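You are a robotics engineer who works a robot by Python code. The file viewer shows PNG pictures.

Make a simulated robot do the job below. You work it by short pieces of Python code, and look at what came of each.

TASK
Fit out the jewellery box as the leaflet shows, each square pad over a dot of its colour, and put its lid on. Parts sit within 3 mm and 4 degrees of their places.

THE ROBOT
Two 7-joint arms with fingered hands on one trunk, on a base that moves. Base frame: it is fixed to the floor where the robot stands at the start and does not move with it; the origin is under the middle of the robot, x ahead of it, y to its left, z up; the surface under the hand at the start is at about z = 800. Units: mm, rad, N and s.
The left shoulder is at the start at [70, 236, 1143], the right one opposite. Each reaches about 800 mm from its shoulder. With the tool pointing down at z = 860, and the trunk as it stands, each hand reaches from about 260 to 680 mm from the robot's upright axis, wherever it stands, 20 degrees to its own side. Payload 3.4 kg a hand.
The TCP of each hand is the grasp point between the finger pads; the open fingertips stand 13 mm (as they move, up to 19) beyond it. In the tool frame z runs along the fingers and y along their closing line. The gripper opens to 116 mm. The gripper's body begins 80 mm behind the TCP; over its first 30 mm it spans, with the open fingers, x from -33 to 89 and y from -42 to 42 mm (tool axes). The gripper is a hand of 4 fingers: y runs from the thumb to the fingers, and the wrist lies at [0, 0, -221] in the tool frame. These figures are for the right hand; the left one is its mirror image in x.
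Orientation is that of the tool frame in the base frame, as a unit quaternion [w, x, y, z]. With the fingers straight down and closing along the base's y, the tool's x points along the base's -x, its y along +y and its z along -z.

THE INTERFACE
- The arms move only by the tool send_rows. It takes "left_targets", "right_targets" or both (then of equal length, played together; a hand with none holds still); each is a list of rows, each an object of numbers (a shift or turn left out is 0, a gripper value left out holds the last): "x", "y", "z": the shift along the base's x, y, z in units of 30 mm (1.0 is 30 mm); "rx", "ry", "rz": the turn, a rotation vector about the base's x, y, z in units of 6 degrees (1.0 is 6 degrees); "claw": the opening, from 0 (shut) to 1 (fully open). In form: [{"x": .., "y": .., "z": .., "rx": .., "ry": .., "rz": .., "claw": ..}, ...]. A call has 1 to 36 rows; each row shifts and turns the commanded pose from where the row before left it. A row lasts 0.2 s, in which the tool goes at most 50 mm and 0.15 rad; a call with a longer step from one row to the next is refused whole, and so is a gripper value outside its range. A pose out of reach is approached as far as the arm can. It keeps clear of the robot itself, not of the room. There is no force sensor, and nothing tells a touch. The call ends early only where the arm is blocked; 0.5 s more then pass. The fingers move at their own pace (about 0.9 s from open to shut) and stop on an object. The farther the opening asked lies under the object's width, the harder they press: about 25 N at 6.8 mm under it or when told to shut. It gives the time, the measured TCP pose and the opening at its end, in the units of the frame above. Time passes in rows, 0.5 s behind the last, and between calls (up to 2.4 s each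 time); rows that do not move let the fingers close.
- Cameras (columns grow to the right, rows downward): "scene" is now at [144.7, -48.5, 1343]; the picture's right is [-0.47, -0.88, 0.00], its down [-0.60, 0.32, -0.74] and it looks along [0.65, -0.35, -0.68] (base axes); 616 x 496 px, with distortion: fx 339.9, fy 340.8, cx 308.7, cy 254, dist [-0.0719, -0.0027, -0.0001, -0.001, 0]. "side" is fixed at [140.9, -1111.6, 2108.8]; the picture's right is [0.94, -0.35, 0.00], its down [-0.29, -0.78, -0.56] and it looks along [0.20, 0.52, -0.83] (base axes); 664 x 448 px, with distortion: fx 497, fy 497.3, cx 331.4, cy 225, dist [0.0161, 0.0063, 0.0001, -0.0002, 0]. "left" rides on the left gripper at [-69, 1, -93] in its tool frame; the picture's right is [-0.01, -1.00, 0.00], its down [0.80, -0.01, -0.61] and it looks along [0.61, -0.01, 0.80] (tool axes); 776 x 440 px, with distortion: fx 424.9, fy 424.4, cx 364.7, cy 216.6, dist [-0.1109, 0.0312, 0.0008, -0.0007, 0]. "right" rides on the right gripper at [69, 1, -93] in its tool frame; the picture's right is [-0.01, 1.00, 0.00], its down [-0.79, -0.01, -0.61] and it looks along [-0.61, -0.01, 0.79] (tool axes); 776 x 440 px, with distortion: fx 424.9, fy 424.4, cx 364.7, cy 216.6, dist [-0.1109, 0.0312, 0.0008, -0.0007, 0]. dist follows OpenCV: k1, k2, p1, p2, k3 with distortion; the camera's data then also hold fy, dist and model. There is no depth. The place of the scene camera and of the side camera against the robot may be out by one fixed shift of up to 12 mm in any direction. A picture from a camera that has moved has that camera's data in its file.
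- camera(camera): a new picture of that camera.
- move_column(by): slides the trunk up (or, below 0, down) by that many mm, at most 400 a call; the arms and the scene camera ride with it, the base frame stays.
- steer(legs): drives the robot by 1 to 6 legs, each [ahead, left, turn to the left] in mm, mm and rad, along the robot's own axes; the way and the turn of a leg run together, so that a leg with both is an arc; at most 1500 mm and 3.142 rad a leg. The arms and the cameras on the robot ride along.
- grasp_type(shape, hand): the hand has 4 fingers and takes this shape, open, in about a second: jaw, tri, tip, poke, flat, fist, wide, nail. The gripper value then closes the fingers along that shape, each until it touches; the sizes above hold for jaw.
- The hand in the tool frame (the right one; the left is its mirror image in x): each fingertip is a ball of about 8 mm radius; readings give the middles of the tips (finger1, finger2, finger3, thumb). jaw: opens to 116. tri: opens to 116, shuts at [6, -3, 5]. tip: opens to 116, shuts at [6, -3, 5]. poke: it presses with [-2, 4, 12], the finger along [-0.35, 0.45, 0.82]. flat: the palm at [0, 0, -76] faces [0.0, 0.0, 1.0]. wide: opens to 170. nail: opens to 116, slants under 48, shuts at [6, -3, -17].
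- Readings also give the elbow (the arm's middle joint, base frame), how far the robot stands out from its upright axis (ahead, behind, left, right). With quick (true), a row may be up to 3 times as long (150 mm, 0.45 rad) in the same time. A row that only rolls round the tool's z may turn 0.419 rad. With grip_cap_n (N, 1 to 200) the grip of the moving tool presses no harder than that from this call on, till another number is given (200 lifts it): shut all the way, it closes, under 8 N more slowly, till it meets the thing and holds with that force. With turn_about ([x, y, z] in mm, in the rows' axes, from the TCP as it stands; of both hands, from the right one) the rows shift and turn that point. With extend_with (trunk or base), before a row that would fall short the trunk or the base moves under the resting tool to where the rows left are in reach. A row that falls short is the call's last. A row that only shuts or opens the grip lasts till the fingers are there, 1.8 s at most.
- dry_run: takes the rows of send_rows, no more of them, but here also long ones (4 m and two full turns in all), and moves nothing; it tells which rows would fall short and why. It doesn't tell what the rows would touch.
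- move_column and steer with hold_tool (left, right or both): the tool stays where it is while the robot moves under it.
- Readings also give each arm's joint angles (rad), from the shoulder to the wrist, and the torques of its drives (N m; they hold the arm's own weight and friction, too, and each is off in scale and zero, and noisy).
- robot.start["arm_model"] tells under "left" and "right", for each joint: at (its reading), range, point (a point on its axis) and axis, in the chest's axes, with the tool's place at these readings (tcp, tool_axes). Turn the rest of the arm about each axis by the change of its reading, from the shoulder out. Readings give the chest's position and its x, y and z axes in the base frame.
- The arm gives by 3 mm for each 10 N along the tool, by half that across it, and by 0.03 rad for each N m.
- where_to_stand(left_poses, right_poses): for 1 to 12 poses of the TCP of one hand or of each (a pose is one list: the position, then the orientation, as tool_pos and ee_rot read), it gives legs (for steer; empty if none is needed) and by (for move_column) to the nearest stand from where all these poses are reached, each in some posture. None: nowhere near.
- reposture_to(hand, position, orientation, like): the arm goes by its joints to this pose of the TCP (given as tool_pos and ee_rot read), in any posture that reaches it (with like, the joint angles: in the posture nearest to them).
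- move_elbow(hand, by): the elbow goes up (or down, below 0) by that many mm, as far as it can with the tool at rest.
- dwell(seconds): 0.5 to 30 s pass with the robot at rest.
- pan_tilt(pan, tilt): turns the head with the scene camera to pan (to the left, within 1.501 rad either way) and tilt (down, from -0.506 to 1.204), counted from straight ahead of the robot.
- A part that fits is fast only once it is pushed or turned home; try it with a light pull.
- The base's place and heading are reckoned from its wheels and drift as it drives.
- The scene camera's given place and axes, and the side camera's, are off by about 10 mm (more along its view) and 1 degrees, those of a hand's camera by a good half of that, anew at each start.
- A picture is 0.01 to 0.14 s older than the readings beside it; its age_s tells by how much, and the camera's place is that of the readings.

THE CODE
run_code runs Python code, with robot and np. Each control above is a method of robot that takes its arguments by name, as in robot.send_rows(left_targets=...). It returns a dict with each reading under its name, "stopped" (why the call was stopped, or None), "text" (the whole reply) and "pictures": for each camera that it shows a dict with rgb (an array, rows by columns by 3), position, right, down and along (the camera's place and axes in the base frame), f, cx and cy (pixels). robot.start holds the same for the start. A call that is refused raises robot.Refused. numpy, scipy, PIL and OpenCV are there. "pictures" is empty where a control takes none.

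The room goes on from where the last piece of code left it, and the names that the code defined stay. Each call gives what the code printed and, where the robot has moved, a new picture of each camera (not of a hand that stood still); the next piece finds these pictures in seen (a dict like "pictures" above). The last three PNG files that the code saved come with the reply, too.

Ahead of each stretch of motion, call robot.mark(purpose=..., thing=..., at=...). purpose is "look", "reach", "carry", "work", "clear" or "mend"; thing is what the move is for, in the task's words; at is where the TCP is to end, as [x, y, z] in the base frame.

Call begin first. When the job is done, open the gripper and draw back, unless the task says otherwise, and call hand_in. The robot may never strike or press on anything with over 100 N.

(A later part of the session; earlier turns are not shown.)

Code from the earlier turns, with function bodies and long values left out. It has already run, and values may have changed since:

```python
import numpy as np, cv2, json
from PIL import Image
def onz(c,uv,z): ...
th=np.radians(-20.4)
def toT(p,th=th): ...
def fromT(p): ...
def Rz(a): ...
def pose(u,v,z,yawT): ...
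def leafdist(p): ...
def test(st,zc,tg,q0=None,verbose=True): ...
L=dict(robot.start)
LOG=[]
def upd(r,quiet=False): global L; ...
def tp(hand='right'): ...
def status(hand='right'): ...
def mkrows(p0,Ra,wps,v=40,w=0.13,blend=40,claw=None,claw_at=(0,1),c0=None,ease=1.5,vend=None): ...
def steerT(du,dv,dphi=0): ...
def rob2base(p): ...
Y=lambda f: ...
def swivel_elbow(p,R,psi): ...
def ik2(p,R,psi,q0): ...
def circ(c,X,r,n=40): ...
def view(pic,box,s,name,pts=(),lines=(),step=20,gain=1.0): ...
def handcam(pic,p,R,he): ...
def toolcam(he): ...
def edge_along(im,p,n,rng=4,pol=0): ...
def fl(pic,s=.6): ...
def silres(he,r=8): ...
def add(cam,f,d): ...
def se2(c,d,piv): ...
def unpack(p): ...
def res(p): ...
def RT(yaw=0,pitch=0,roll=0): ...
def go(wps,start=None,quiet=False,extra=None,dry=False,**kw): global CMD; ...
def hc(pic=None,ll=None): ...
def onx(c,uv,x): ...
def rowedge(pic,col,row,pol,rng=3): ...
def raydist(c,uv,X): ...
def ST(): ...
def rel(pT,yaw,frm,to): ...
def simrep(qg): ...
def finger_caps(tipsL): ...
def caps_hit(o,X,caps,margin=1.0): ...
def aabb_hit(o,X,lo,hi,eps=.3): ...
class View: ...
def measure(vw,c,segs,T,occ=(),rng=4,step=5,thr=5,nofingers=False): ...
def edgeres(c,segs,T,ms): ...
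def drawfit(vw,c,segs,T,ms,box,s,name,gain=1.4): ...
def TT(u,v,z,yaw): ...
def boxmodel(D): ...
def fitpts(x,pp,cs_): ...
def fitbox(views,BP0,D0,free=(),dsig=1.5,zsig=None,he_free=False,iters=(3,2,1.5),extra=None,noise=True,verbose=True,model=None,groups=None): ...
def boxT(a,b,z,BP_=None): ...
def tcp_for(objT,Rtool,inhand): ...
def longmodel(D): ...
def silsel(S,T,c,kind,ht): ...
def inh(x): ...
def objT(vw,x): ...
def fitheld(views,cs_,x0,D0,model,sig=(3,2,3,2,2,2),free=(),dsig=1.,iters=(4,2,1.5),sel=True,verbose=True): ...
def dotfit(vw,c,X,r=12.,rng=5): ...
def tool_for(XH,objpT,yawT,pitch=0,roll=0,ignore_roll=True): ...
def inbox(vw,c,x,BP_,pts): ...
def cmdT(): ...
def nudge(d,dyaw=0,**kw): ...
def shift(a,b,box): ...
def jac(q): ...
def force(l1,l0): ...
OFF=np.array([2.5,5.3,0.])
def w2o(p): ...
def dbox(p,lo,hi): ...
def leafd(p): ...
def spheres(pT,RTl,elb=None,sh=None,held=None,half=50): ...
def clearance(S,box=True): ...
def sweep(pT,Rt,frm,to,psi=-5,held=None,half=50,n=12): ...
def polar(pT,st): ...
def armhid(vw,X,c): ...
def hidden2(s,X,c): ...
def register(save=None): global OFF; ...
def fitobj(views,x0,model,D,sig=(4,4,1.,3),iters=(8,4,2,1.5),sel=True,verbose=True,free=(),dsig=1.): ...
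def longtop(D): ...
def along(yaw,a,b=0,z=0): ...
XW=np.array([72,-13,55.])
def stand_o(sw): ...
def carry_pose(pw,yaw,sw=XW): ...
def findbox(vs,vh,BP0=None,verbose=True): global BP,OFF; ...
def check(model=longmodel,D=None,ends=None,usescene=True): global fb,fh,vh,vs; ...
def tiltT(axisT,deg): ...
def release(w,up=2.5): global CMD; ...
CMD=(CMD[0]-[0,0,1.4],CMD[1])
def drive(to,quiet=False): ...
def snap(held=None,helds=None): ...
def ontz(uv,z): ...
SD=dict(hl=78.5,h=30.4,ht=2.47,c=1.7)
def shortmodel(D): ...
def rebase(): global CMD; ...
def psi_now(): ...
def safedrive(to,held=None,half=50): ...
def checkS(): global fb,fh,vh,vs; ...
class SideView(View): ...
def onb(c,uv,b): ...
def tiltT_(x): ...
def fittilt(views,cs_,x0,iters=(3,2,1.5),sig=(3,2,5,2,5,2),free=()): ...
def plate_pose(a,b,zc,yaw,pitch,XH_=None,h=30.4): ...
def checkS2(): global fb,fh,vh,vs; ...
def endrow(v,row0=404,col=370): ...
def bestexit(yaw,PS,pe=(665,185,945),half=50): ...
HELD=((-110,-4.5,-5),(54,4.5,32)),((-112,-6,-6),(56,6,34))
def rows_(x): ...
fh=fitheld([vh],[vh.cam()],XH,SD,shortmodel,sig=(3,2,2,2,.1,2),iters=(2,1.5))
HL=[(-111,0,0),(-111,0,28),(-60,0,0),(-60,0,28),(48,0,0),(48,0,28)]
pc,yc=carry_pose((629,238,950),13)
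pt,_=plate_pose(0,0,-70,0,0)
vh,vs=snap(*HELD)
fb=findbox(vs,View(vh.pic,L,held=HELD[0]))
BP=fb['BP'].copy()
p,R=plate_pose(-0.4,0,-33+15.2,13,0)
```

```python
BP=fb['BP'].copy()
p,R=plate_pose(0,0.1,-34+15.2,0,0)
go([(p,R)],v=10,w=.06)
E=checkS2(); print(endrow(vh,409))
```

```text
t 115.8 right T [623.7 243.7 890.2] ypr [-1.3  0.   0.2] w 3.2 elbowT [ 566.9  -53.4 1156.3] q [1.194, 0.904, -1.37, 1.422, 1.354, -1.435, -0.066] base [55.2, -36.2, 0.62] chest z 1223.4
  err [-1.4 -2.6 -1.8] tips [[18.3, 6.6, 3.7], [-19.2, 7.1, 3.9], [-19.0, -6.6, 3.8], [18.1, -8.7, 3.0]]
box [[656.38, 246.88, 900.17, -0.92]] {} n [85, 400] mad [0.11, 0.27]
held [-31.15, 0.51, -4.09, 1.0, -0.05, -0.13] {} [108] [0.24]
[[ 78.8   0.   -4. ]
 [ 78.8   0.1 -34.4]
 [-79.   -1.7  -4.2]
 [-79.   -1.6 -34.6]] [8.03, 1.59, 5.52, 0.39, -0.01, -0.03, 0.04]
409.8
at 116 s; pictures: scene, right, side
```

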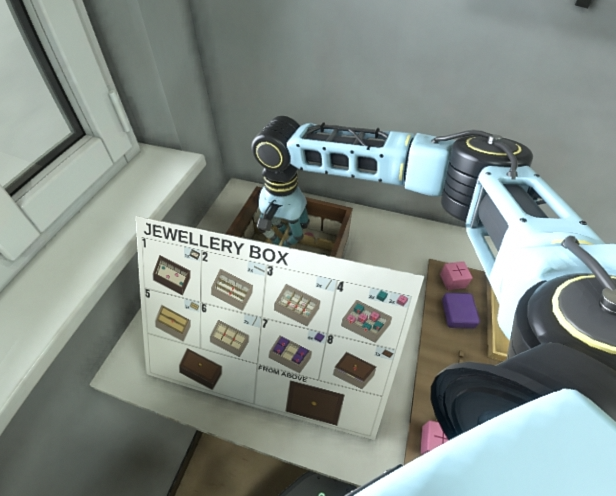

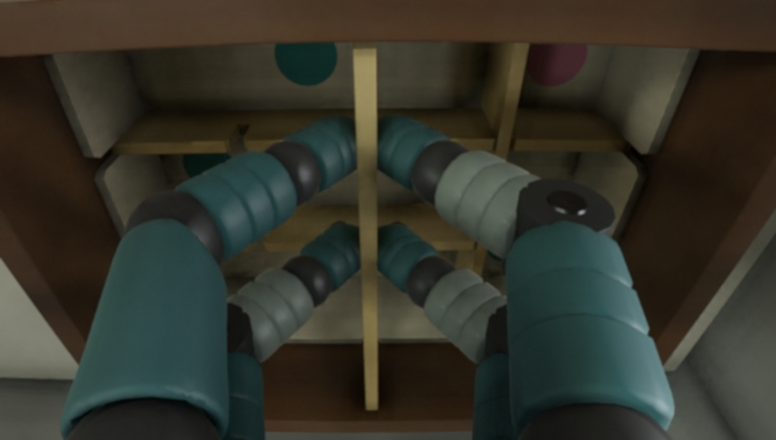

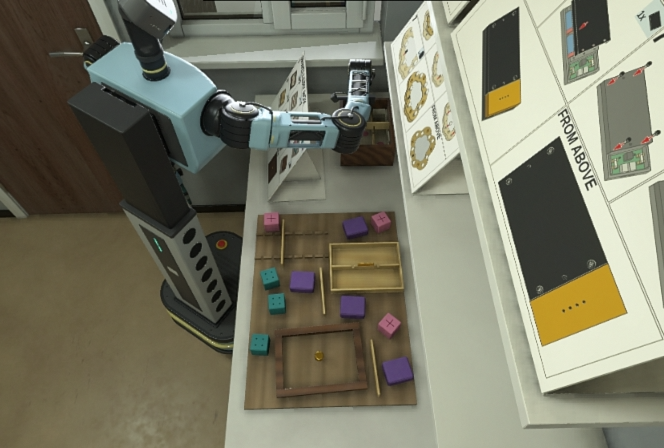

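```python
p=cmdT(); R=Rz(np.radians(-.5))@CMD[1]
go([(p+[0,1.0,-5],R),(p+[0,1.0,-18],R)],v=7,blend=2)
E=checkS2(); print(endrow(vh,409))
```

```text
t 117.0 right T [623.6 246.5 873.4] ypr [-1.9 -0.1  0.1] w 3.2 elbowT [ 565.5  -50.2 1150.6] q [1.169, 0.881, -1.377, 1.384, 1.34, -1.403, -0.07] base [55.2, -36.2, 0.62] chest z 1223.9
  err [-1.5 -0.8 -0.6] tips [[18.3, 6.6, 3.7], [-19.2, 7.1, 3.9], [-19.0, -6.6, 3.8], [18.1, -8.7, 3.0]]
box [[655.86, 246.09, 898.75, -0.92]] {} n [86, 402] mad [0.1, 0.46]
held [-31.15, 0.49, -4.07, 0.99, -0.34, -0.06] {} [97] [0.24]
[[ 79.3   0.7 -20. ]
 [ 79.5   0.8 -50.4]
 [-78.5   0.6 -21.3]
 [-78.3   0.6 -51.7]] [8.14, 2.72, 5.16, -0.03, -0.45, 0.27, 0.06]
411.2
at 117 s; pictures: scene, right, side
```

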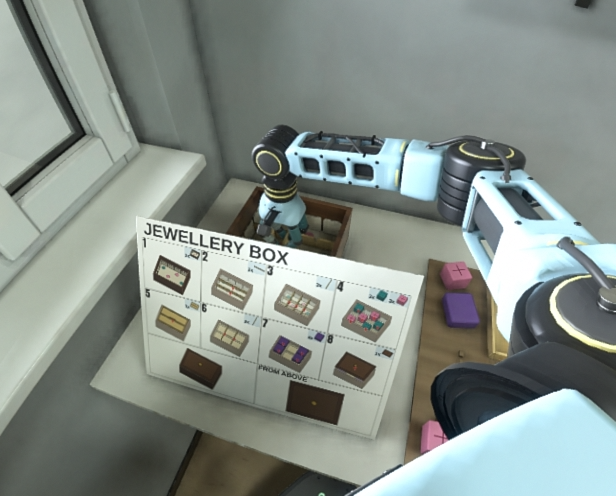

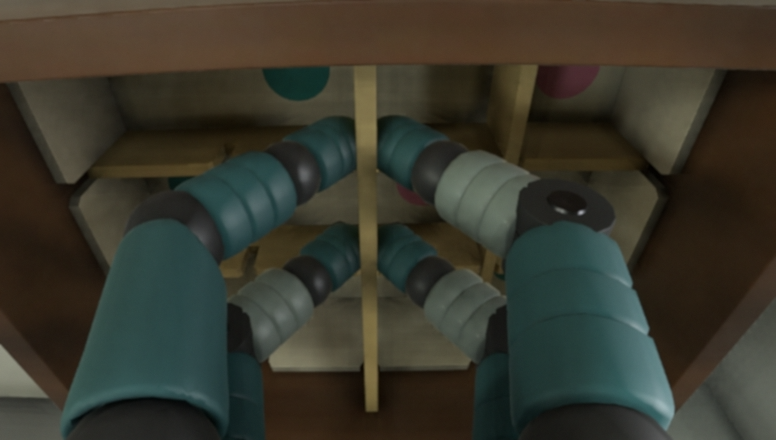

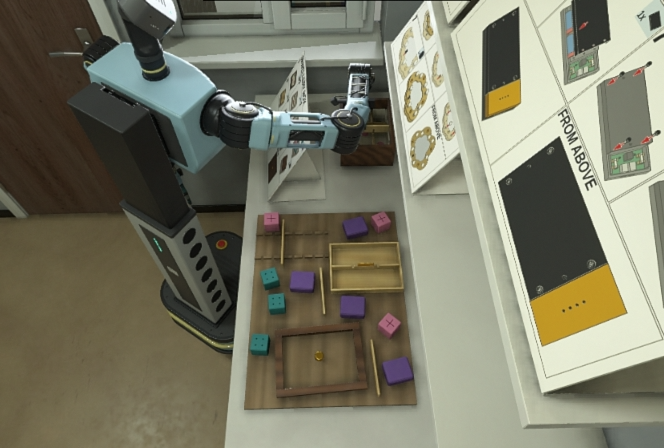

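```python
print(force(LOG[-1],LOG[-2]),force(LOG[-1],LOG[-3]))
view(vh.pic,(300,300,440,440),6,'a.png',step=10,gain=1.8);
view(vh.pic,(200,40,560,300),3,'b.png',step=20,gain=1.8);
```

```text
(array([-0.6,  2.4,  0.6]), [-0.68, 0.45, -0.0]) (array([-1.4,  1.9,  0.3]), [-0.54, 0.17, 0.0])
at 117 s; pictures: a.png, b.png
```

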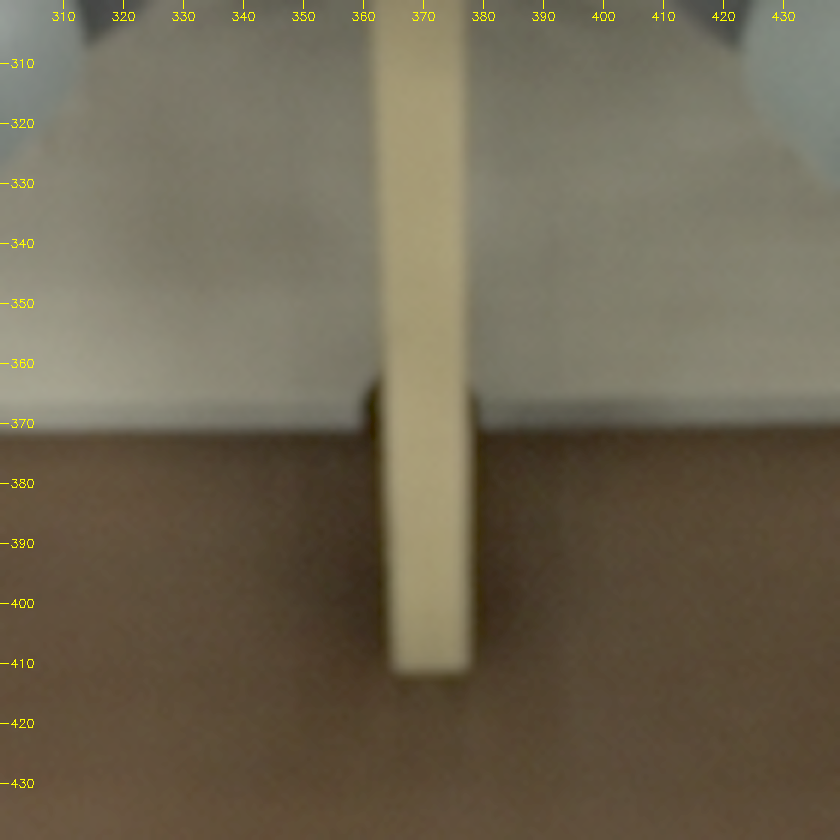

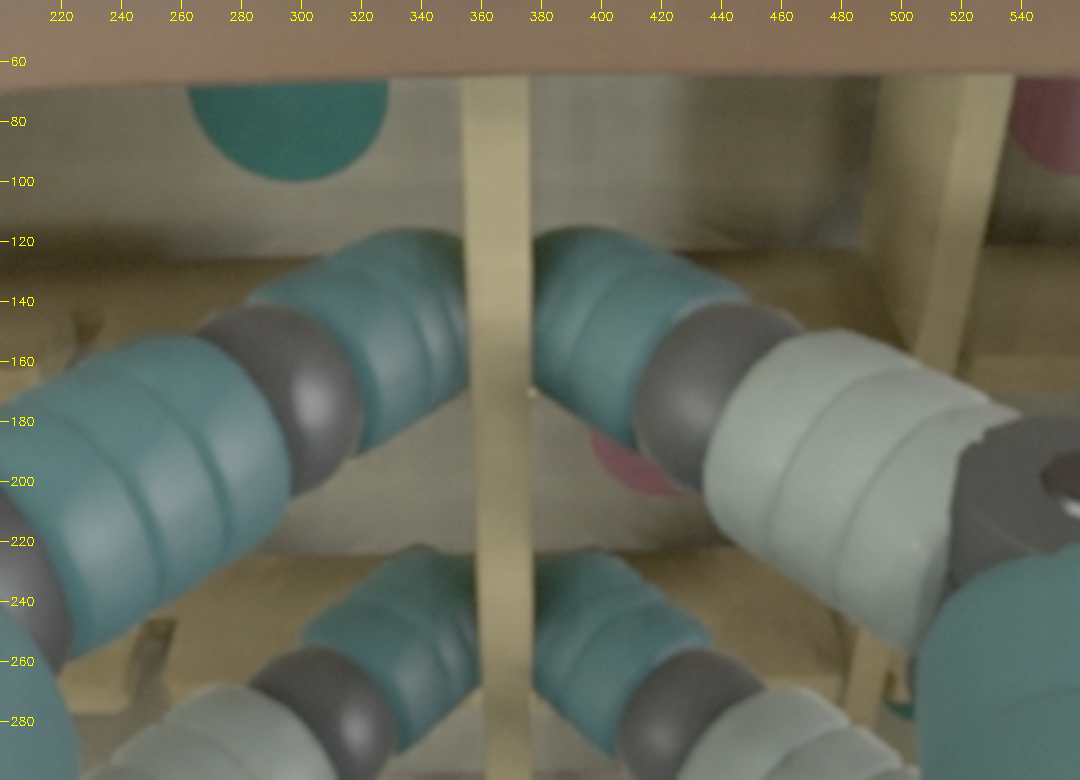

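```python
p=cmdT()
go([(p+[-.3,-.5,-3],None),(p+[-.3,-.5,-22],None)],v=7,blend=1)
E=checkS2(); print(endrow(vh,410))
```

```text
t 118.3 right T [624.4 245.4 850.7] ypr [-1.9  0.   0.1] w 2.9 elbowT [ 561.6  -43.8 1143.5] q [1.129, 0.86, -1.384, 1.349, 1.323, -1.358, -0.079] base [55.3, -36.2, 0.62] chest z 1222.6
  err [-0.4 -1.3 -1.3] tips [[18.3, 6.6, 3.7], [-19.2, 7.1, 3.9], [-19.0, -6.6, 3.8], [17.7, -7.9, 3.8]]
box [[655.62, 245.65, 900.58, -0.79]] {} n [55, 375] mad [0.08, 0.25]
held [-31.15, 0.3, -4.14, 1.02, -0.22, -0.05] {} [110] [0.17]
[[ 79.2   0.4 -44.1]
 [ 79.4   0.4 -74.5]
 [-78.6   0.5 -44.8]
 [-78.4   0.5 -75.2]] [8.13, 2.62, 5.14, 0.97, -0.04, 0.05, -0.02]
410.8
at 118 s; pictures: scene, right, side
```

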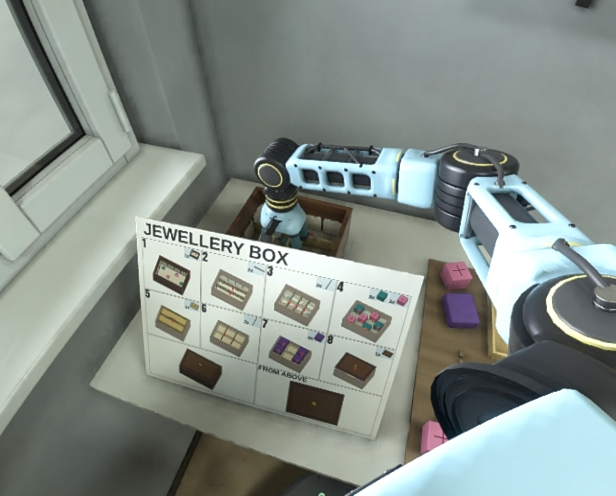

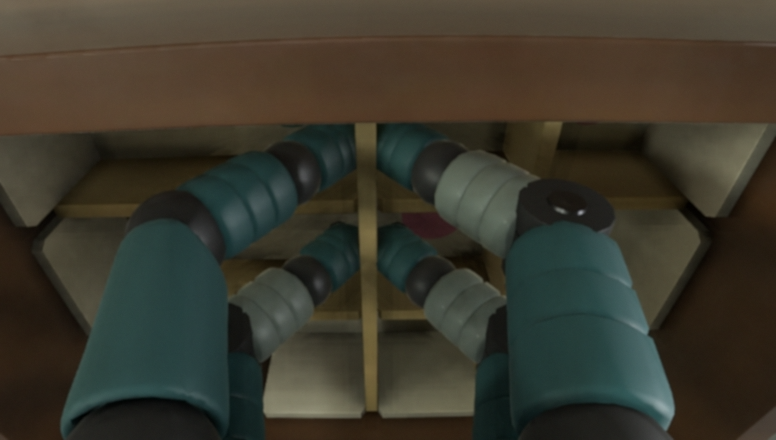

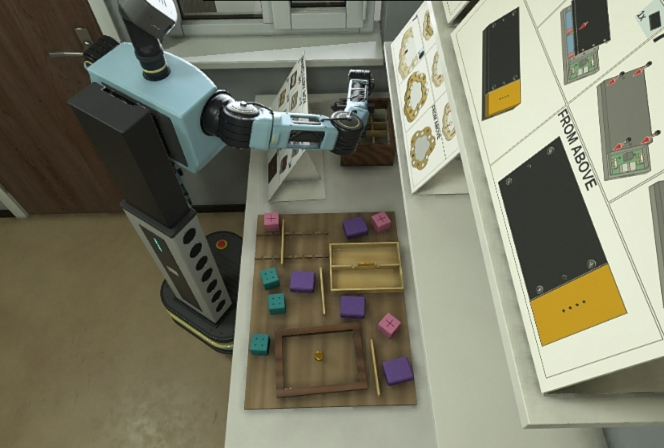

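```python
nudge([0,0,-12.5],v=6)
E=checkS2(); print(endrow(vh,411)); print(force(LOG[-1],LOG[-2]))
PS=stand_o([-85,-80,22])
for pe,yw in [((650,185,945),-25),((655,185,945),-40),((655,185,945),-55),((645,185,945),-56)]: bestexit(yw,PS,pe)
```

```text
t 119.4 right T [623.5 245.5 839.5] ypr [-1.9 -0.1  0.1] w 2.9 elbowT [ 559.7  -42.4 1138.8] q [1.11, 0.848, -1.388, 1.323, 1.314, -1.333, -0.087] base [55.2, -36.2, 0.62] chest z 1222.2
  err [-1.3 -1.2  0. ] tips [[19.5, 5.4, 3.4], [-18.7, 6.8, 3.0], [-19.0, -6.6, 3.8], [17.7, -7.9, 3.8]]
box [[655.89, 246.42, 899.3, -0.74]] {} n [48, 332] mad [0.08, 0.23]
held [-31.15, 0.19, -4.11, 1.08, -0.5, -0.04] {} [105] [0.15]
[[ 79.   -0.6 -54.9]
 [ 79.3  -0.6 -85.3]
 [-78.8  -0.4 -56.5]
 [-78.5  -0.3 -86.9]] [7.85, 3.08, 4.76, -0.62, -0.41, 0.02, -0.05]
411.6
(array([-5.9, -5.1,  3.6]), [1.21, -0.93, -0.03])
(array([ 514.4, -237.4,  945. ]), np.float64(-59.020402456219315)) {'leaf': 58, 'wall': 136, 'shelf': 67, 'box': 32, 'lowshelf': 48, 'sill': 83}
(array([ 518.5, -240.2,  945. ]), np.float64(-74.02040245621932)) {'leaf': 73, 'wall': 138, 'shelf': 66, 'box': 32, 'lowshelf': 48, 'sill': 83}
(array([ 518.5, -240.2,  945. ]), np.float64(-89.02040245621932)) {'leaf': 87, 'wall': 139, 'shelf': 66, 'box': 32, 'lowshelf': 48, 'sill': 83}
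(array([ 510.2, -234.6,  945. ]), np.float64(-90.02040245621932)) {'leaf': 79, 'wall': 149, 'shelf': 68, 'box': 32, 'lowshelf': 48, 'sill': 83}
at 119 s; pictures: scene, right, side
```

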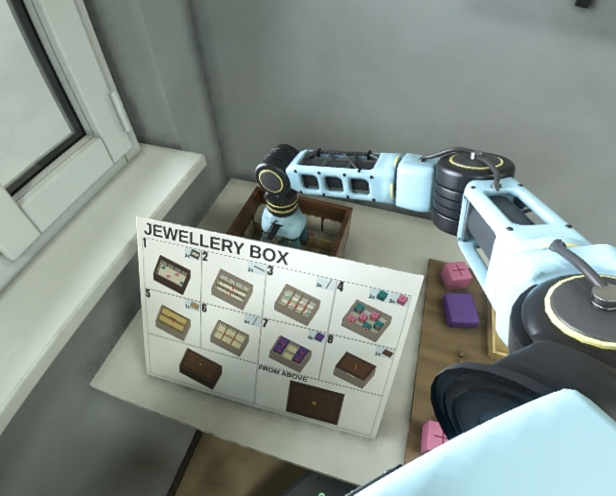

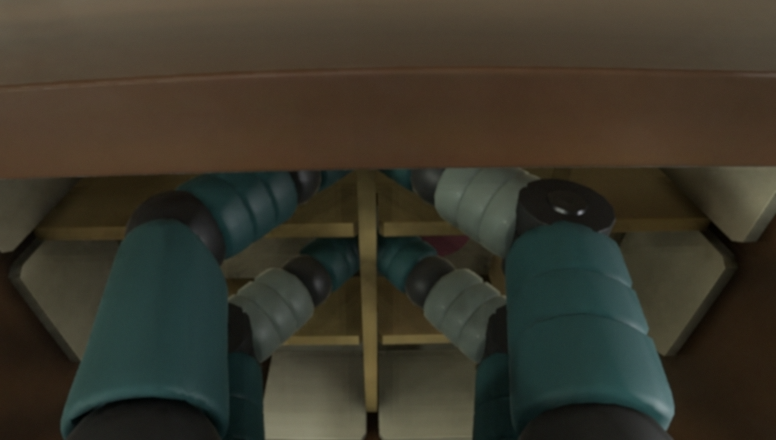

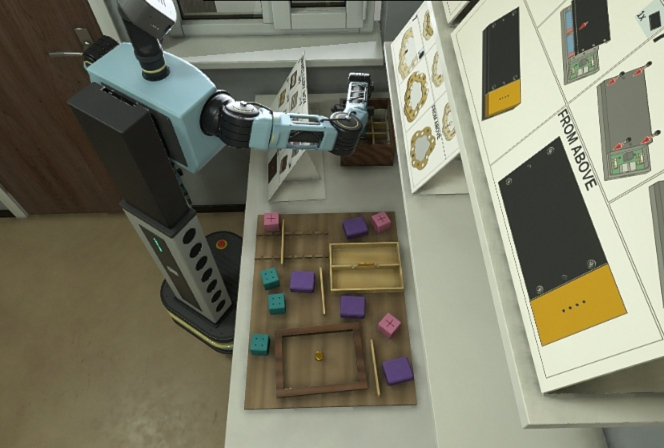

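```python
pe=np.array([645,185,945.])
robot.mark(purpose='clear',thing='short divider',at=[float(q) for q in fromT(pe)])
release(10,2)
p=cmdT()
go([(p+[0,0,25],None,14),(p+[0,0,88],None,30),(pe,RT(-56),40)],blend=20,w=.14)
vh,vs=snap(); Image.fromarray(vh.pic['rgb']).save('a.png')
PS=stand_o([-95,-85,22])
g=w2o([377.7,-161.5,864]); robot.mark(purpose='reach',thing='short divider',at=[float(q) for q in fromT(g-[0,0,28])])
safedrive(PS)
vs=register()
g=w2o([377.7,-161.5,864]); print(g,polar(g,ST()),clearance(spheres(g,Rz(-th)@RT(-90))))
```

```text
width 9.2
t 123.6 right T [644.6 183.8 942.9] ypr [-56.   -0.2  -0. ] w 10.6 elbowT [ 573.2 -112.4 1180.4] q [1.227, 1.141, -1.304, 1.623, 1.422, -1.529, 0.843] base [55.2, -36.2, 0.62] chest z 1222.3
  err [-0.4 -1.2 -2.1] tips [[18.4, 12.6, 4.6], [-18.6, 13.1, 4.6], [-18.6, -12.9, 3.5], [17.8, -12.6, 3.9]]
sweep {'leaf': 74, 'wall': 149, 'shelf': 63, 'box': 32, 'lowshelf': 48, 'sill': 88}
t 126.0 right T [ 498.5 -237.1  943.8] ypr [-89.8  -0.1   0.2] w 10.6 elbowT [ 272.8 -445.5 1178.3] q [1.227, 1.141, -1.304, 1.623, 1.422, -1.531, 0.843] base [-110.9, -44.2, 0.023] chest z 1221.4
stand [-88.5 -80.1  21.7]
  err [-5.4  4.3 -1.2]
OFF [-5.38, -1.44, 0.05, 3.17] 186 mad 0.16
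[ 372.4 -162.5  864. ] (331, -2) {'leaf': np.float64(58.22939465598277), 'wall': np.float64(414.22815809792127), 'shelf': np.float64(278.8024472601225), 'box': np.float64(265.8336766370638)}
at 126 s; pictures: scene, right, left, side, a.png
```

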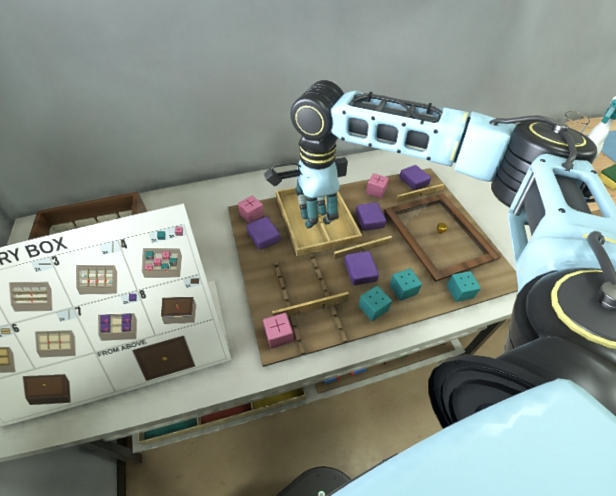

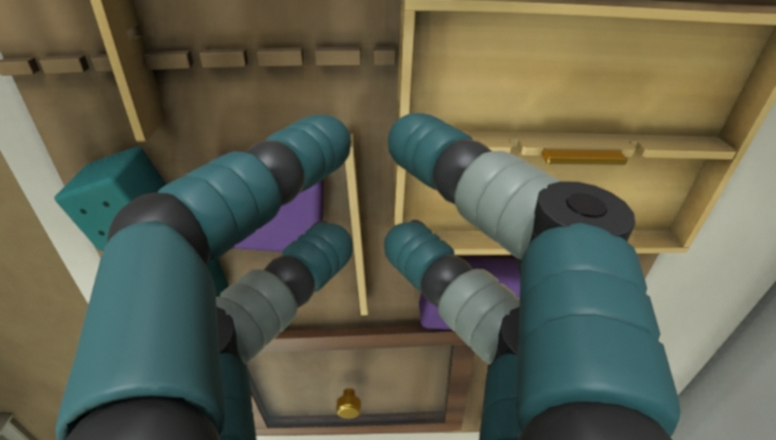

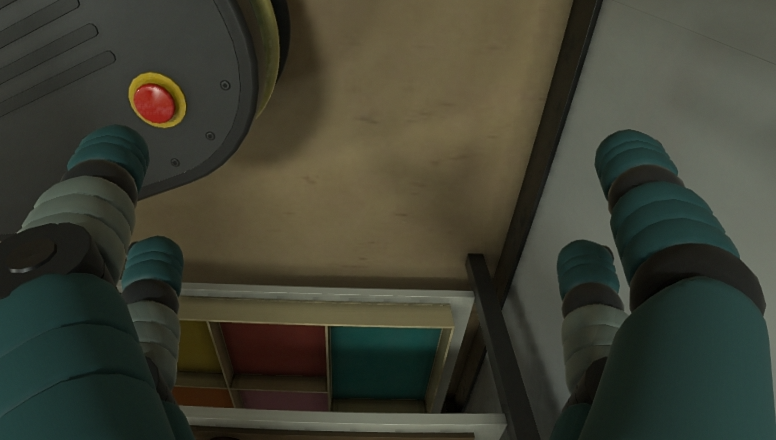

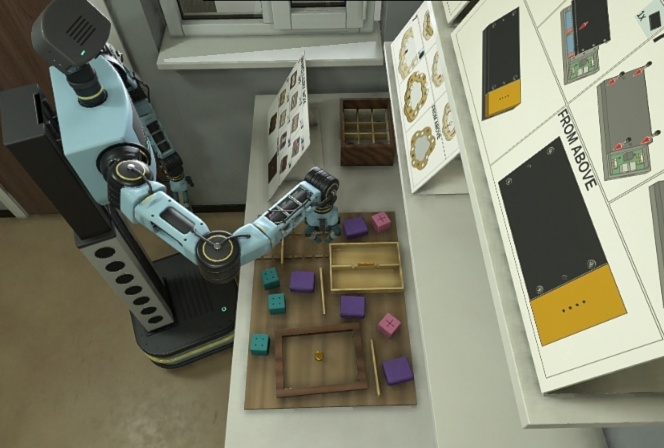

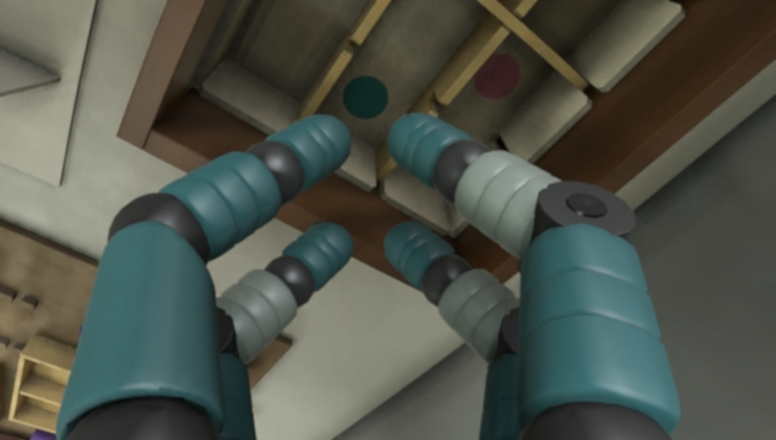

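```python
vh,vs=snap(); KEEP={'tray1':vh}
g=w2o([377.7,-165.5,868])
go([(g+[15,-8,35],RT(-90),40),(g,RT(-90),25)],blend=30)
vh,vs=snap(); KEEP['s1']=vh
x0=np.r_[w2o([377.7,-190,840.3]),-90]
fo=fitobj([vh],x0,shortmodel,SD)
drawfit(vh,fo['cam'],fo['S'],TT(*fo['x']),fo['MS'][0],(0,0,560,440),2,'a.png');
```

```text
t 127.8 right T [ 372.8 -165.   866.7] ypr [-89.8  -0.2   0.1] w 10.6 elbowT [ 264.7 -444.1 1152.3] q [1.028, 1.124, -1.396, 2.04, 1.215, -1.398, 1.304] base [-110.9, -44.2, 0.023] chest z 1221.4
  err [ 0.4  1.5 -1.3] tips [[18.4, 12.6, 4.6], [-18.6, 13.1, 4.6], [-18.6, -12.9, 3.5], [17.8, -12.6, 3.9]]
obj [375.04, -189.87, 841.58, -89.87] [152] [0.15]
at 128 s; pictures: scene, right, side, a.png
```

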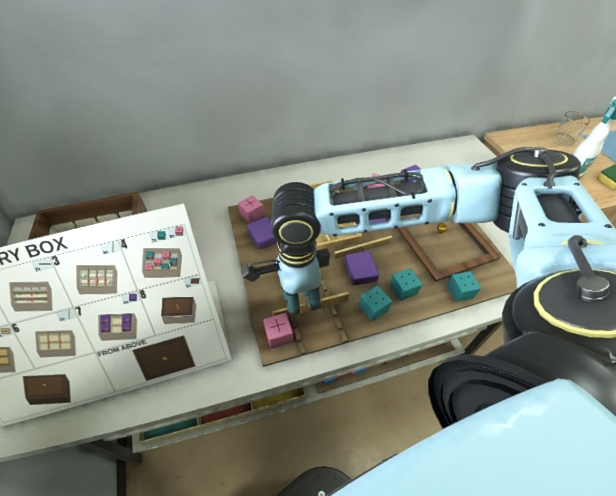

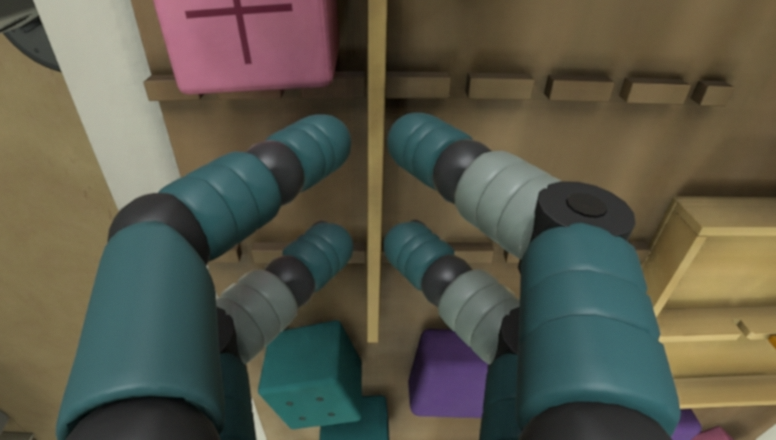

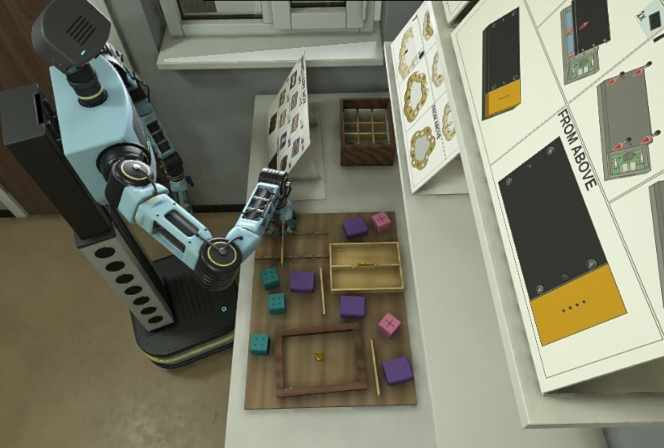

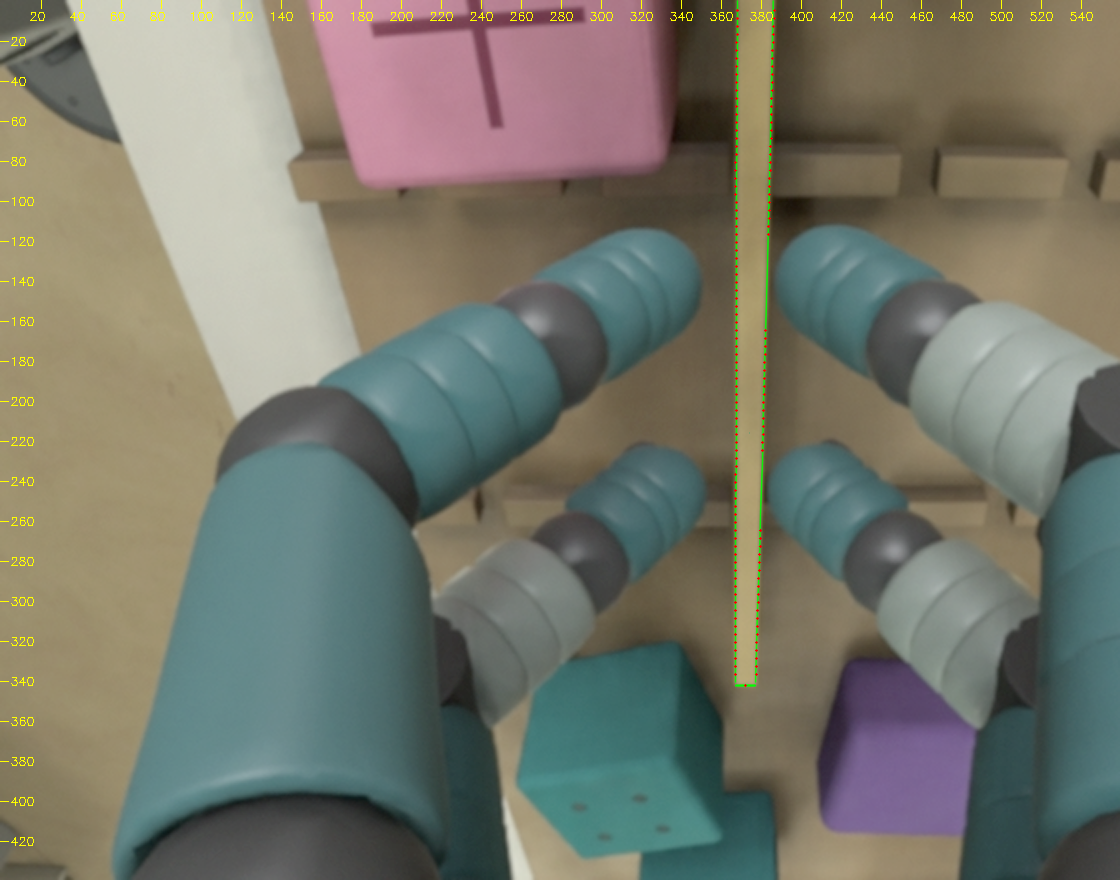

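```python
c=vh.cam()
for z in (848,850,852): print(z,toT(onz(c,[(190,92),(320,86),(334,70),(338,10),(237.5,12.5)],z)).round(1).tolist())
for z in (838,840,842): print(z,toT(onz(c,[(372,342)],z)).round(1).tolist())
print(cmdT())
```

```text
848 [[320.2, -139.1, 848.0], [358.6, -137.9, 848.0], [362.9, -133.2, 848.0], [364.5, -117.1, 848.0], [338.0, -117.4, 848.0]]
850 [[321.0, -138.4, 850.0], [358.9, -137.2, 850.0], [363.0, -132.6, 850.0], [364.6, -116.8, 850.0], [338.5, -117.0, 850.0]]
852 [[321.9, -137.6, 852.0], [359.1, -136.4, 852.0], [363.2, -131.9, 852.0], [364.7, -116.4, 852.0], [339.1, -116.6, 852.0]]
838 [375.2, -271.9, 838.0]
840 [375.2, -269.1, 840.0]
842 [375.1, -266.4, 842.0]
[ 372.4 -166.5  868. ]
at 128 s; pictures: none, as the robot has not moved
```

```python
g=np.array([375.0-.3,-191.9+23,836.5]); yw=-89.87
go([(g+[0,0,20],RT(yw)),(g,RT(yw))],v=9,blend=3,extra=[{'x':0.},{'claw':0.}])
HELD=((-104,-4.5,-5),(58,4.5,32)),((-106,-6,-6),(60,6,34))
vh,vs=snap(*HELD)
print(endrow(vh,400)); print(np.round(vh.im[0:24,367].mean(1)))
for x in [[-23,.6,-3.9,0,0,0],[-24,.6,-3.9,0,0,0],[-25,.6,-3.9,0,0,0],[-24,.6,-2.9,0,0,0]]: print(x,rows_(np.array(x,float)) if (c:=vh.cam()) else 0)
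```

```text
t 130.3 right T [ 376.3 -166.8  834. ] ypr [-89.8  -0.2   0.1] w 0.1 elbowT [ 265.7 -437.2 1140. ] q [0.974, 1.094, -1.422, 1.972, 1.162, -1.33, 1.283] base [-110.9, -44.2, 0.023] chest z 1221.3
  err [ 1.6  2.1 -2.5] tips [[19.3, 6.9, 5.3], [-18.5, 6.8, 4.6], [-19.1, -7.3, 3.4], [18.3, -7.2, 3.5]]
401.3
[111. 119. 128. 134. 136. 136. 136. 132. 123. 111. 103.  98.  96.  97.  97.  98.  99.  99.  99.  99. 100. 100. 101. 101.]
[-23, 0.6, -3.9, 0, 0, 0] [np.float64(-1.4), np.float64(-1.3), np.float64(8.7), np.float64(-19.9), np.float64(400.6)]
[-24, 0.6, -3.9, 0, 0, 0] [np.float64(3.7), np.float64(3.7), np.float64(13.7), np.float64(-15.9), np.float64(401.8)]
[-25, 0.6, -3.9, 0, 0, 0] [np.float64(8.7), np.float64(8.7), np.float64(18.6), np.float64(-12.0), np.float64(403.0)]
[-24, 0.6, -2.9, 0, 0, 0] [np.float64(2.8), np.float64(2.9), np.float64(12.8), np.float64(-16.5), np.float64(399.7)]
at 130 s; pictures: scene, right, side
```

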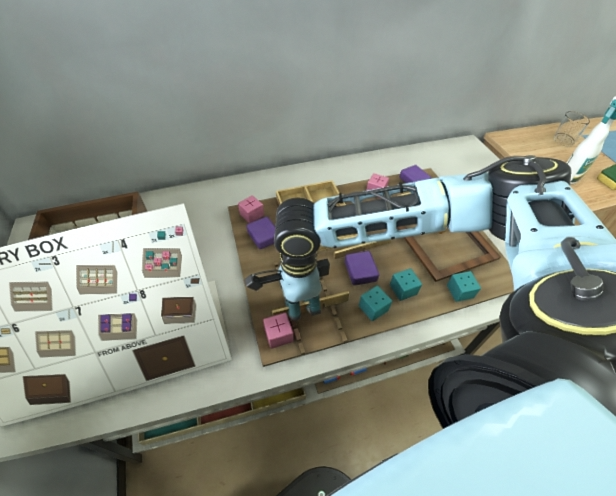

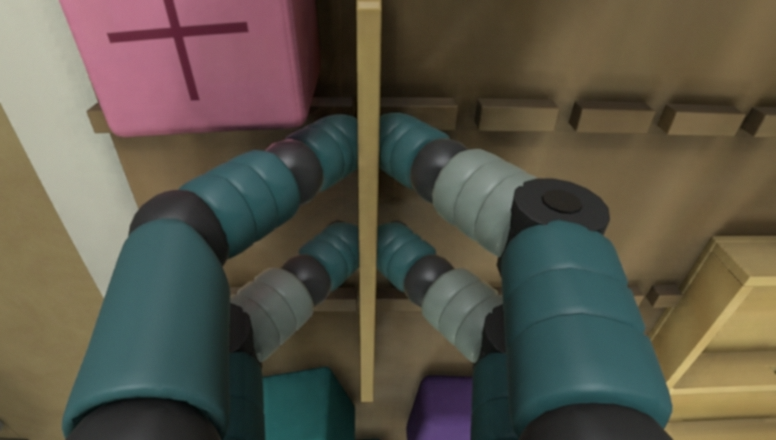

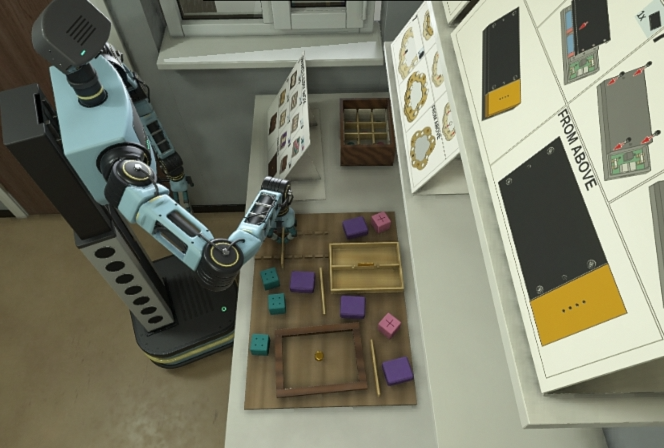

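```python
def m2(D):
    S,_=shortmodel(D); hl=D['hl']; return [((-hl+22,a[1],0),b,p_) if (a[2]==0 and b[2]==0 and a[1]==b[1]) else (a,b,p_) for a,b,p_ in S[:-3]],[]
XH=np.array([-23.0,.4,-4.2,0,0,0.])
fh=fitheld([vh],[vh.cam()],XH,SD,m2,sig=(.1,2,.3,2,.1,2)); XH=fh['x'].copy()
KEEP['s1grip']=vh
HL=[(-103,0,0),(-103,0,28),(-60,0,0),(-60,0,28),(56,0,0),(56,0,28)]
pc,yc=carry_pose((632,186,950),13)
d=sweep(pc,RT(yc),ST(),stand_o(XW),psi=psi_now(),held=HL,n=25); print(pc,yc,d)
assert d['leaf']>=26
pt,_=plate_pose(0,-52.16,-70,0,0)
robot.mark(purpose='carry',thing='short divider',at=[float(q) for q in fromT(pt)])
p=cmdT()
go([(p+[0,0,25],None,14),(p+[0,0,62],None,25),(pc,RT(yc),40)],blend=25)
safedrive(stand_o(XW),held=HL)
vh,vs=snap(*HELD); fb=findbox(vs,View(vh.pic,L,held=HELD[0]))
print(BP,OFF,cmdT(),L['right_elbow'])
E=checkS2(); print(endrow(vh,401))
```

```text
held [-23.0, -0.09, -4.29, -0.15, 0.02, 0.02] {} [123] [0.2]
[ 488.8 -221.   950. ] -20.282197071199104 {'leaf': 31, 'wall': 115, 'shelf': 57, 'box': 20, 'lowshelf': 38, 'sill': 82}
t 133.8 right T [ 490.1 -220.2  949.3] ypr [-20.2  -0.2   0.4] w 0.1 elbowT [ 278.5 -442.7 1184.8] q [1.274, 1.136, -1.349, 1.672, 1.44, -1.527, -0.314] base [-110.9, -44.2, 0.023] chest z 1219.2
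  err [ 1.3  0.9 -0.7] tips [[19.3, 6.9, 5.3], [-18.5, 6.8, 4.6], [-19.0, -6.5, 3.7], [18.3, -7.2, 3.5]]
sweep {'leaf': 31, 'wall': 115, 'shelf': 57, 'box': 20, 'lowshelf': 38, 'sill': 82}
t 135.9 right T [625.7 186.8 950.6] ypr [13.2 -0.4  0.5] w 0.2 elbowT [ 568.8 -117.7 1186.1] q [1.276, 1.14, -1.347, 1.677, 1.44, -1.529, -0.311] base [57.8, -38.1, 0.605] chest z 1219.7
stand [ 67.5 -15.6  55.1]
  err [-1.5  2.8  0.6]
box [[653.51, 246.76, 898.54, -0.66]] {} n [87, 317] mad [0.12, 0.26]
[653.5 246.8 898.5  -0.7] [1.2 4.4 0. ] [625.7 186.8 950. ] [492.1, -308.6, 1186.1]
box [[653.54, 246.84, 898.33, -0.67]] {} n [79, 326] mad [0.09, 0.25]
held [-23.0, 0.11, -4.53, -0.2, -0.16, 0.07] {} [122] [0.29]
[[ 71.8 -36.2  57.2]
 [ 72.1 -35.8  26.8]
 [-81.5 -73.4  55.6]
 [-81.3 -73.1  25.2]] [6.75, 1.5, 5.47, 0.26, -0.03, 0.04, -0.03]
401.6
at 136 s; pictures: scene, right, left, side
```

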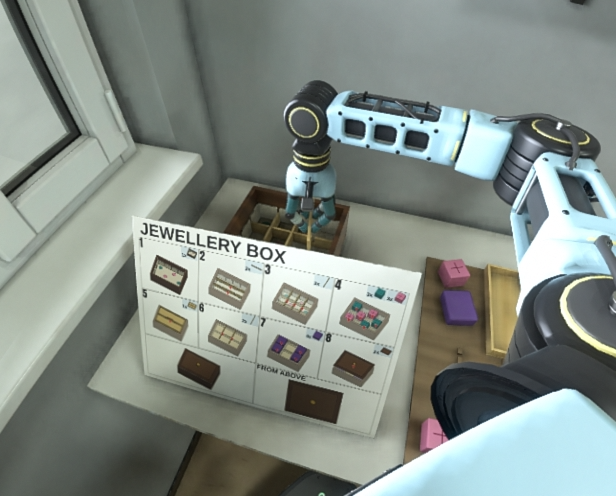

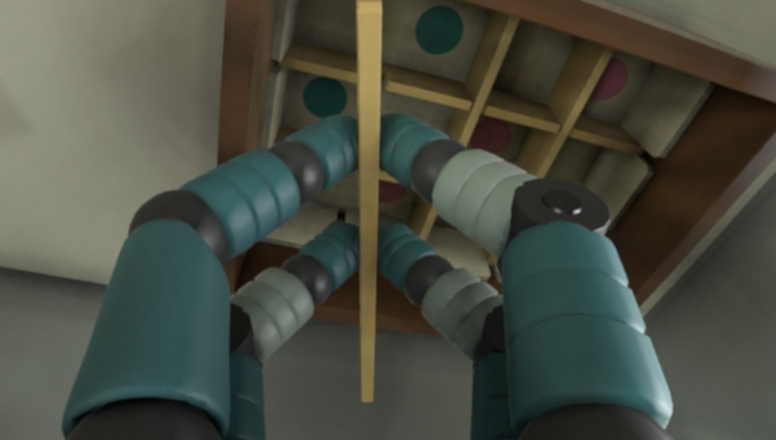

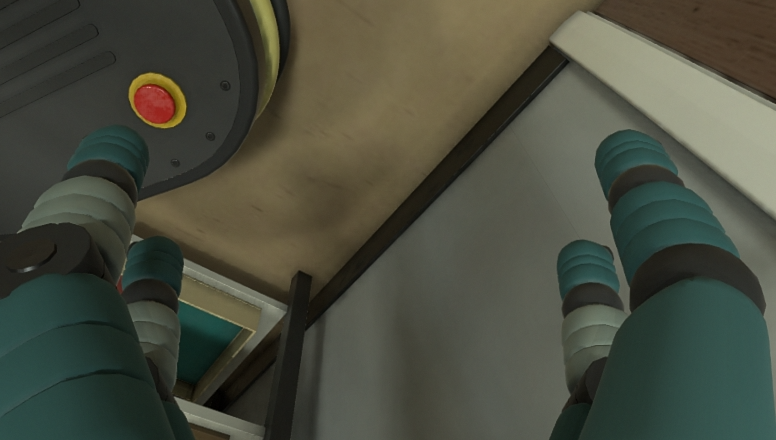

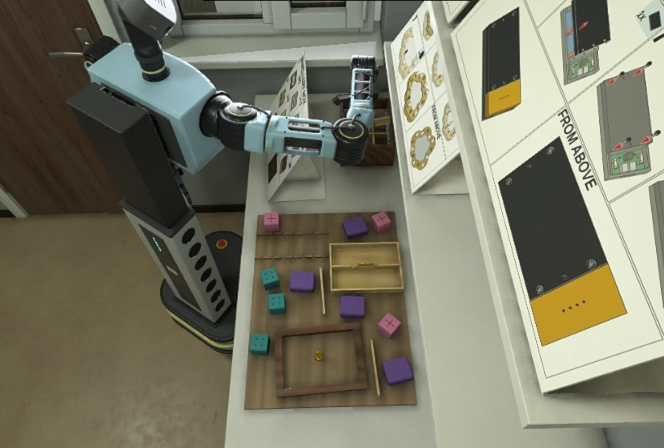

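```python
BP=fb['BP'].copy(); XH=np.array([-23.0,0.0,-4.4,-.2,0,0]); bb=-52.16
p,R=plate_pose(0.8,bb,18,13.5,0)
go([(p,R)],v=12)
E=checkS2(); print(endrow(vh,401))
```

```text
t 137.1 right T [632.5 190.6 927.3] ypr [13.2 -0.2  0.2] w 0.7 elbowT [ 568.8 -108.  1175.7] q [1.239, 1.112, -1.361, 1.625, 1.417, -1.482, -0.333] base [57.7, -38.2, 0.605] chest z 1219.7
  err [1.2 1.1 0.2] tips [[19.3, 6.9, 5.3], [-18.5, 6.8, 4.6], [-19.0, -6.5, 3.7], [18.3, -7.2, 3.5]]
box [[652.66, 245.24, 898.51, -0.68]] {} n [87, 290] mad [0.09, 0.23]
held [-23.0, -0.02, -4.63, -0.03, 0.07, -0.0] {} [121] [0.3]
[[ 78.3 -31.7  33.5]
 [ 78.3 -31.5   3.1]
 [-75.  -69.4  33.1]
 [-74.9 -69.2   2.7]] [6.92, 1.88, 5.55, 0.25, -0.06, 0.04, 0.01]
401.5
at 137 s; pictures: scene, right, side
```

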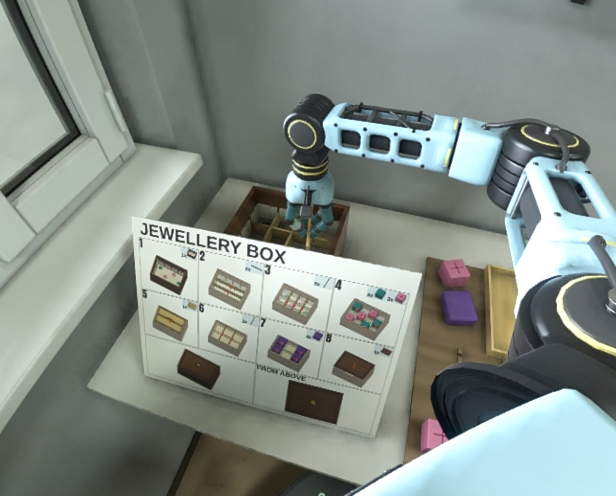

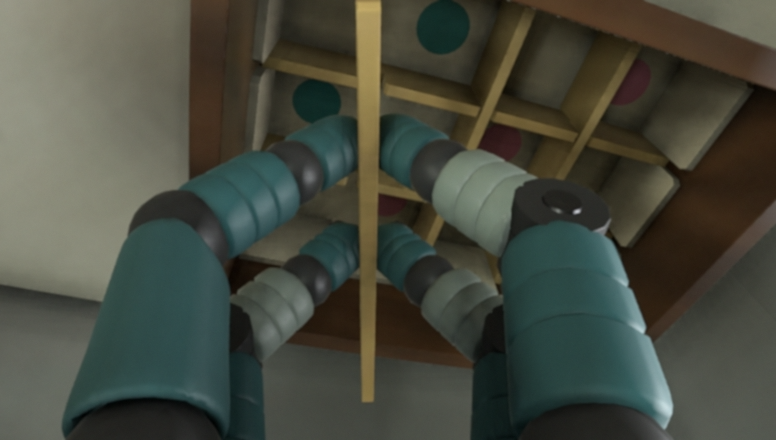

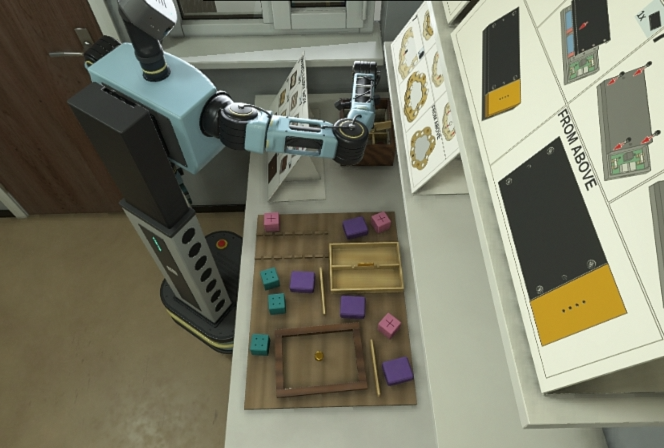

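```python
BP=fb['BP'].copy()
p1,R=plate_pose(-0.2,bb,17.5,13.5,0); p2,_=plate_pose(-0.2,bb,-33+15.2,13.5,0)
go([(p1,R,4),(p2,R,10)],blend=1)
E=checkS2(); print(endrow(vh,401))
```

```text
t 138.8 right T [629.9 188.4 890.6] ypr [13.2 -0.3  0.3] w 0.7 elbowT [ 570.7 -108.2 1166.9] q [1.173, 1.098, -1.382, 1.602, 1.382, -1.401, -0.333] base [57.7, -38.2, 0.605] chest z 1219.7
  err [ 0.5  0.5 -0.9] tips [[19.3, 6.9, 5.3], [-18.5, 6.8, 4.6], [-19.0, -6.5, 3.7], [18.3, -7.2, 3.5]]
box [[652.6, 245.78, 898.92, -0.69]] {} n [81, 325] mad [0.1, 0.21]
held [-23.0, 0.0, -4.57, -0.01, 0.03, -0.02] {} [121] [0.39]
[[ 76.5 -33.9  -2.4]
 [ 76.6 -33.7 -32.8]
 [-76.8 -71.5  -3.1]
 [-76.7 -71.3 -33.5]] [6.94, 2.01, 5.41, 0.29, -0.02, 0.01, 0.0]
401.7
at 139 s; pictures: scene, right, side
```

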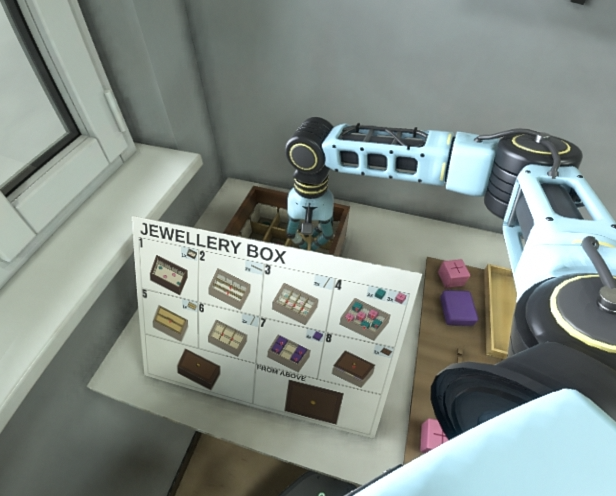

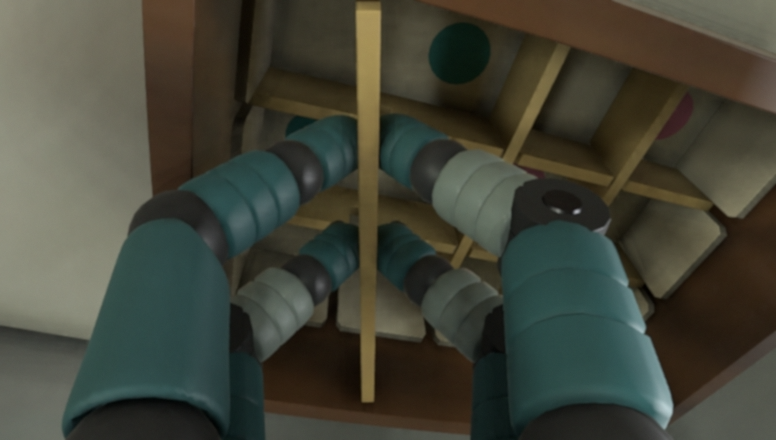

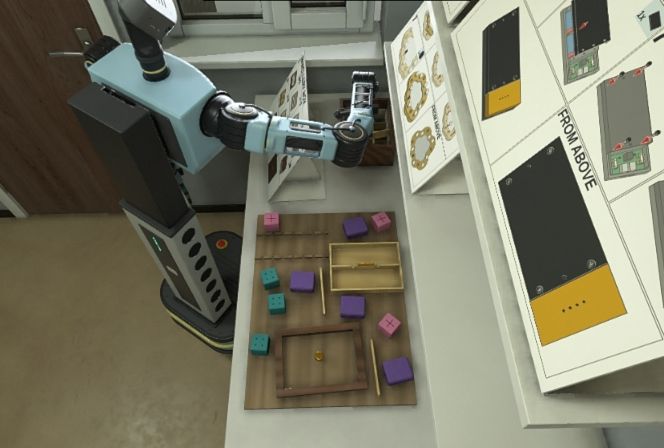

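```python
BP=fb['BP'].copy(); XH=np.array([-23.0,0.0,-4.5,0,0,0])
p,R=plate_pose(0,bb+.5,-34+15.2,-.2,0)
go([(p,R)],v=10,w=.06)
E=checkS2(); print(endrow(vh,401))
```

```text
t 140.2 right T [629.1 194.8 890.2] ypr [-0.7 -0.4  0.2] w 1.0 elbowT [ 568.7 -100.2 1163.2] q [1.164, 1.073, -1.367, 1.585, 1.368, -1.414, -0.089] base [57.7, -38.2, 0.605] chest z 1219.7
  err [ 0.1  0.3 -0.6] tips [[18.8, 5.9, 4.0], [-18.5, 6.8, 4.6], [-19.0, -8.2, 4.0], [18.0, -8.2, 3.5]]
box [[653.03, 246.42, 898.74, -0.85]] {} n [83, 333] mad [0.11, 0.34]
held [-23.0, -0.02, -4.61, 0.56, 0.14, -0.05] {} [118] [0.39]
[[ 78.6 -51.2  -2.7]
 [ 78.7 -51.1 -33.1]
 [-79.2 -53.3  -3.5]
 [-79.  -53.2 -33.9]] [7.36, 1.97, 5.72, 0.49, 0.02, -0.07, 0.02]
401.2
at 140 s; pictures: scene, right, side
```

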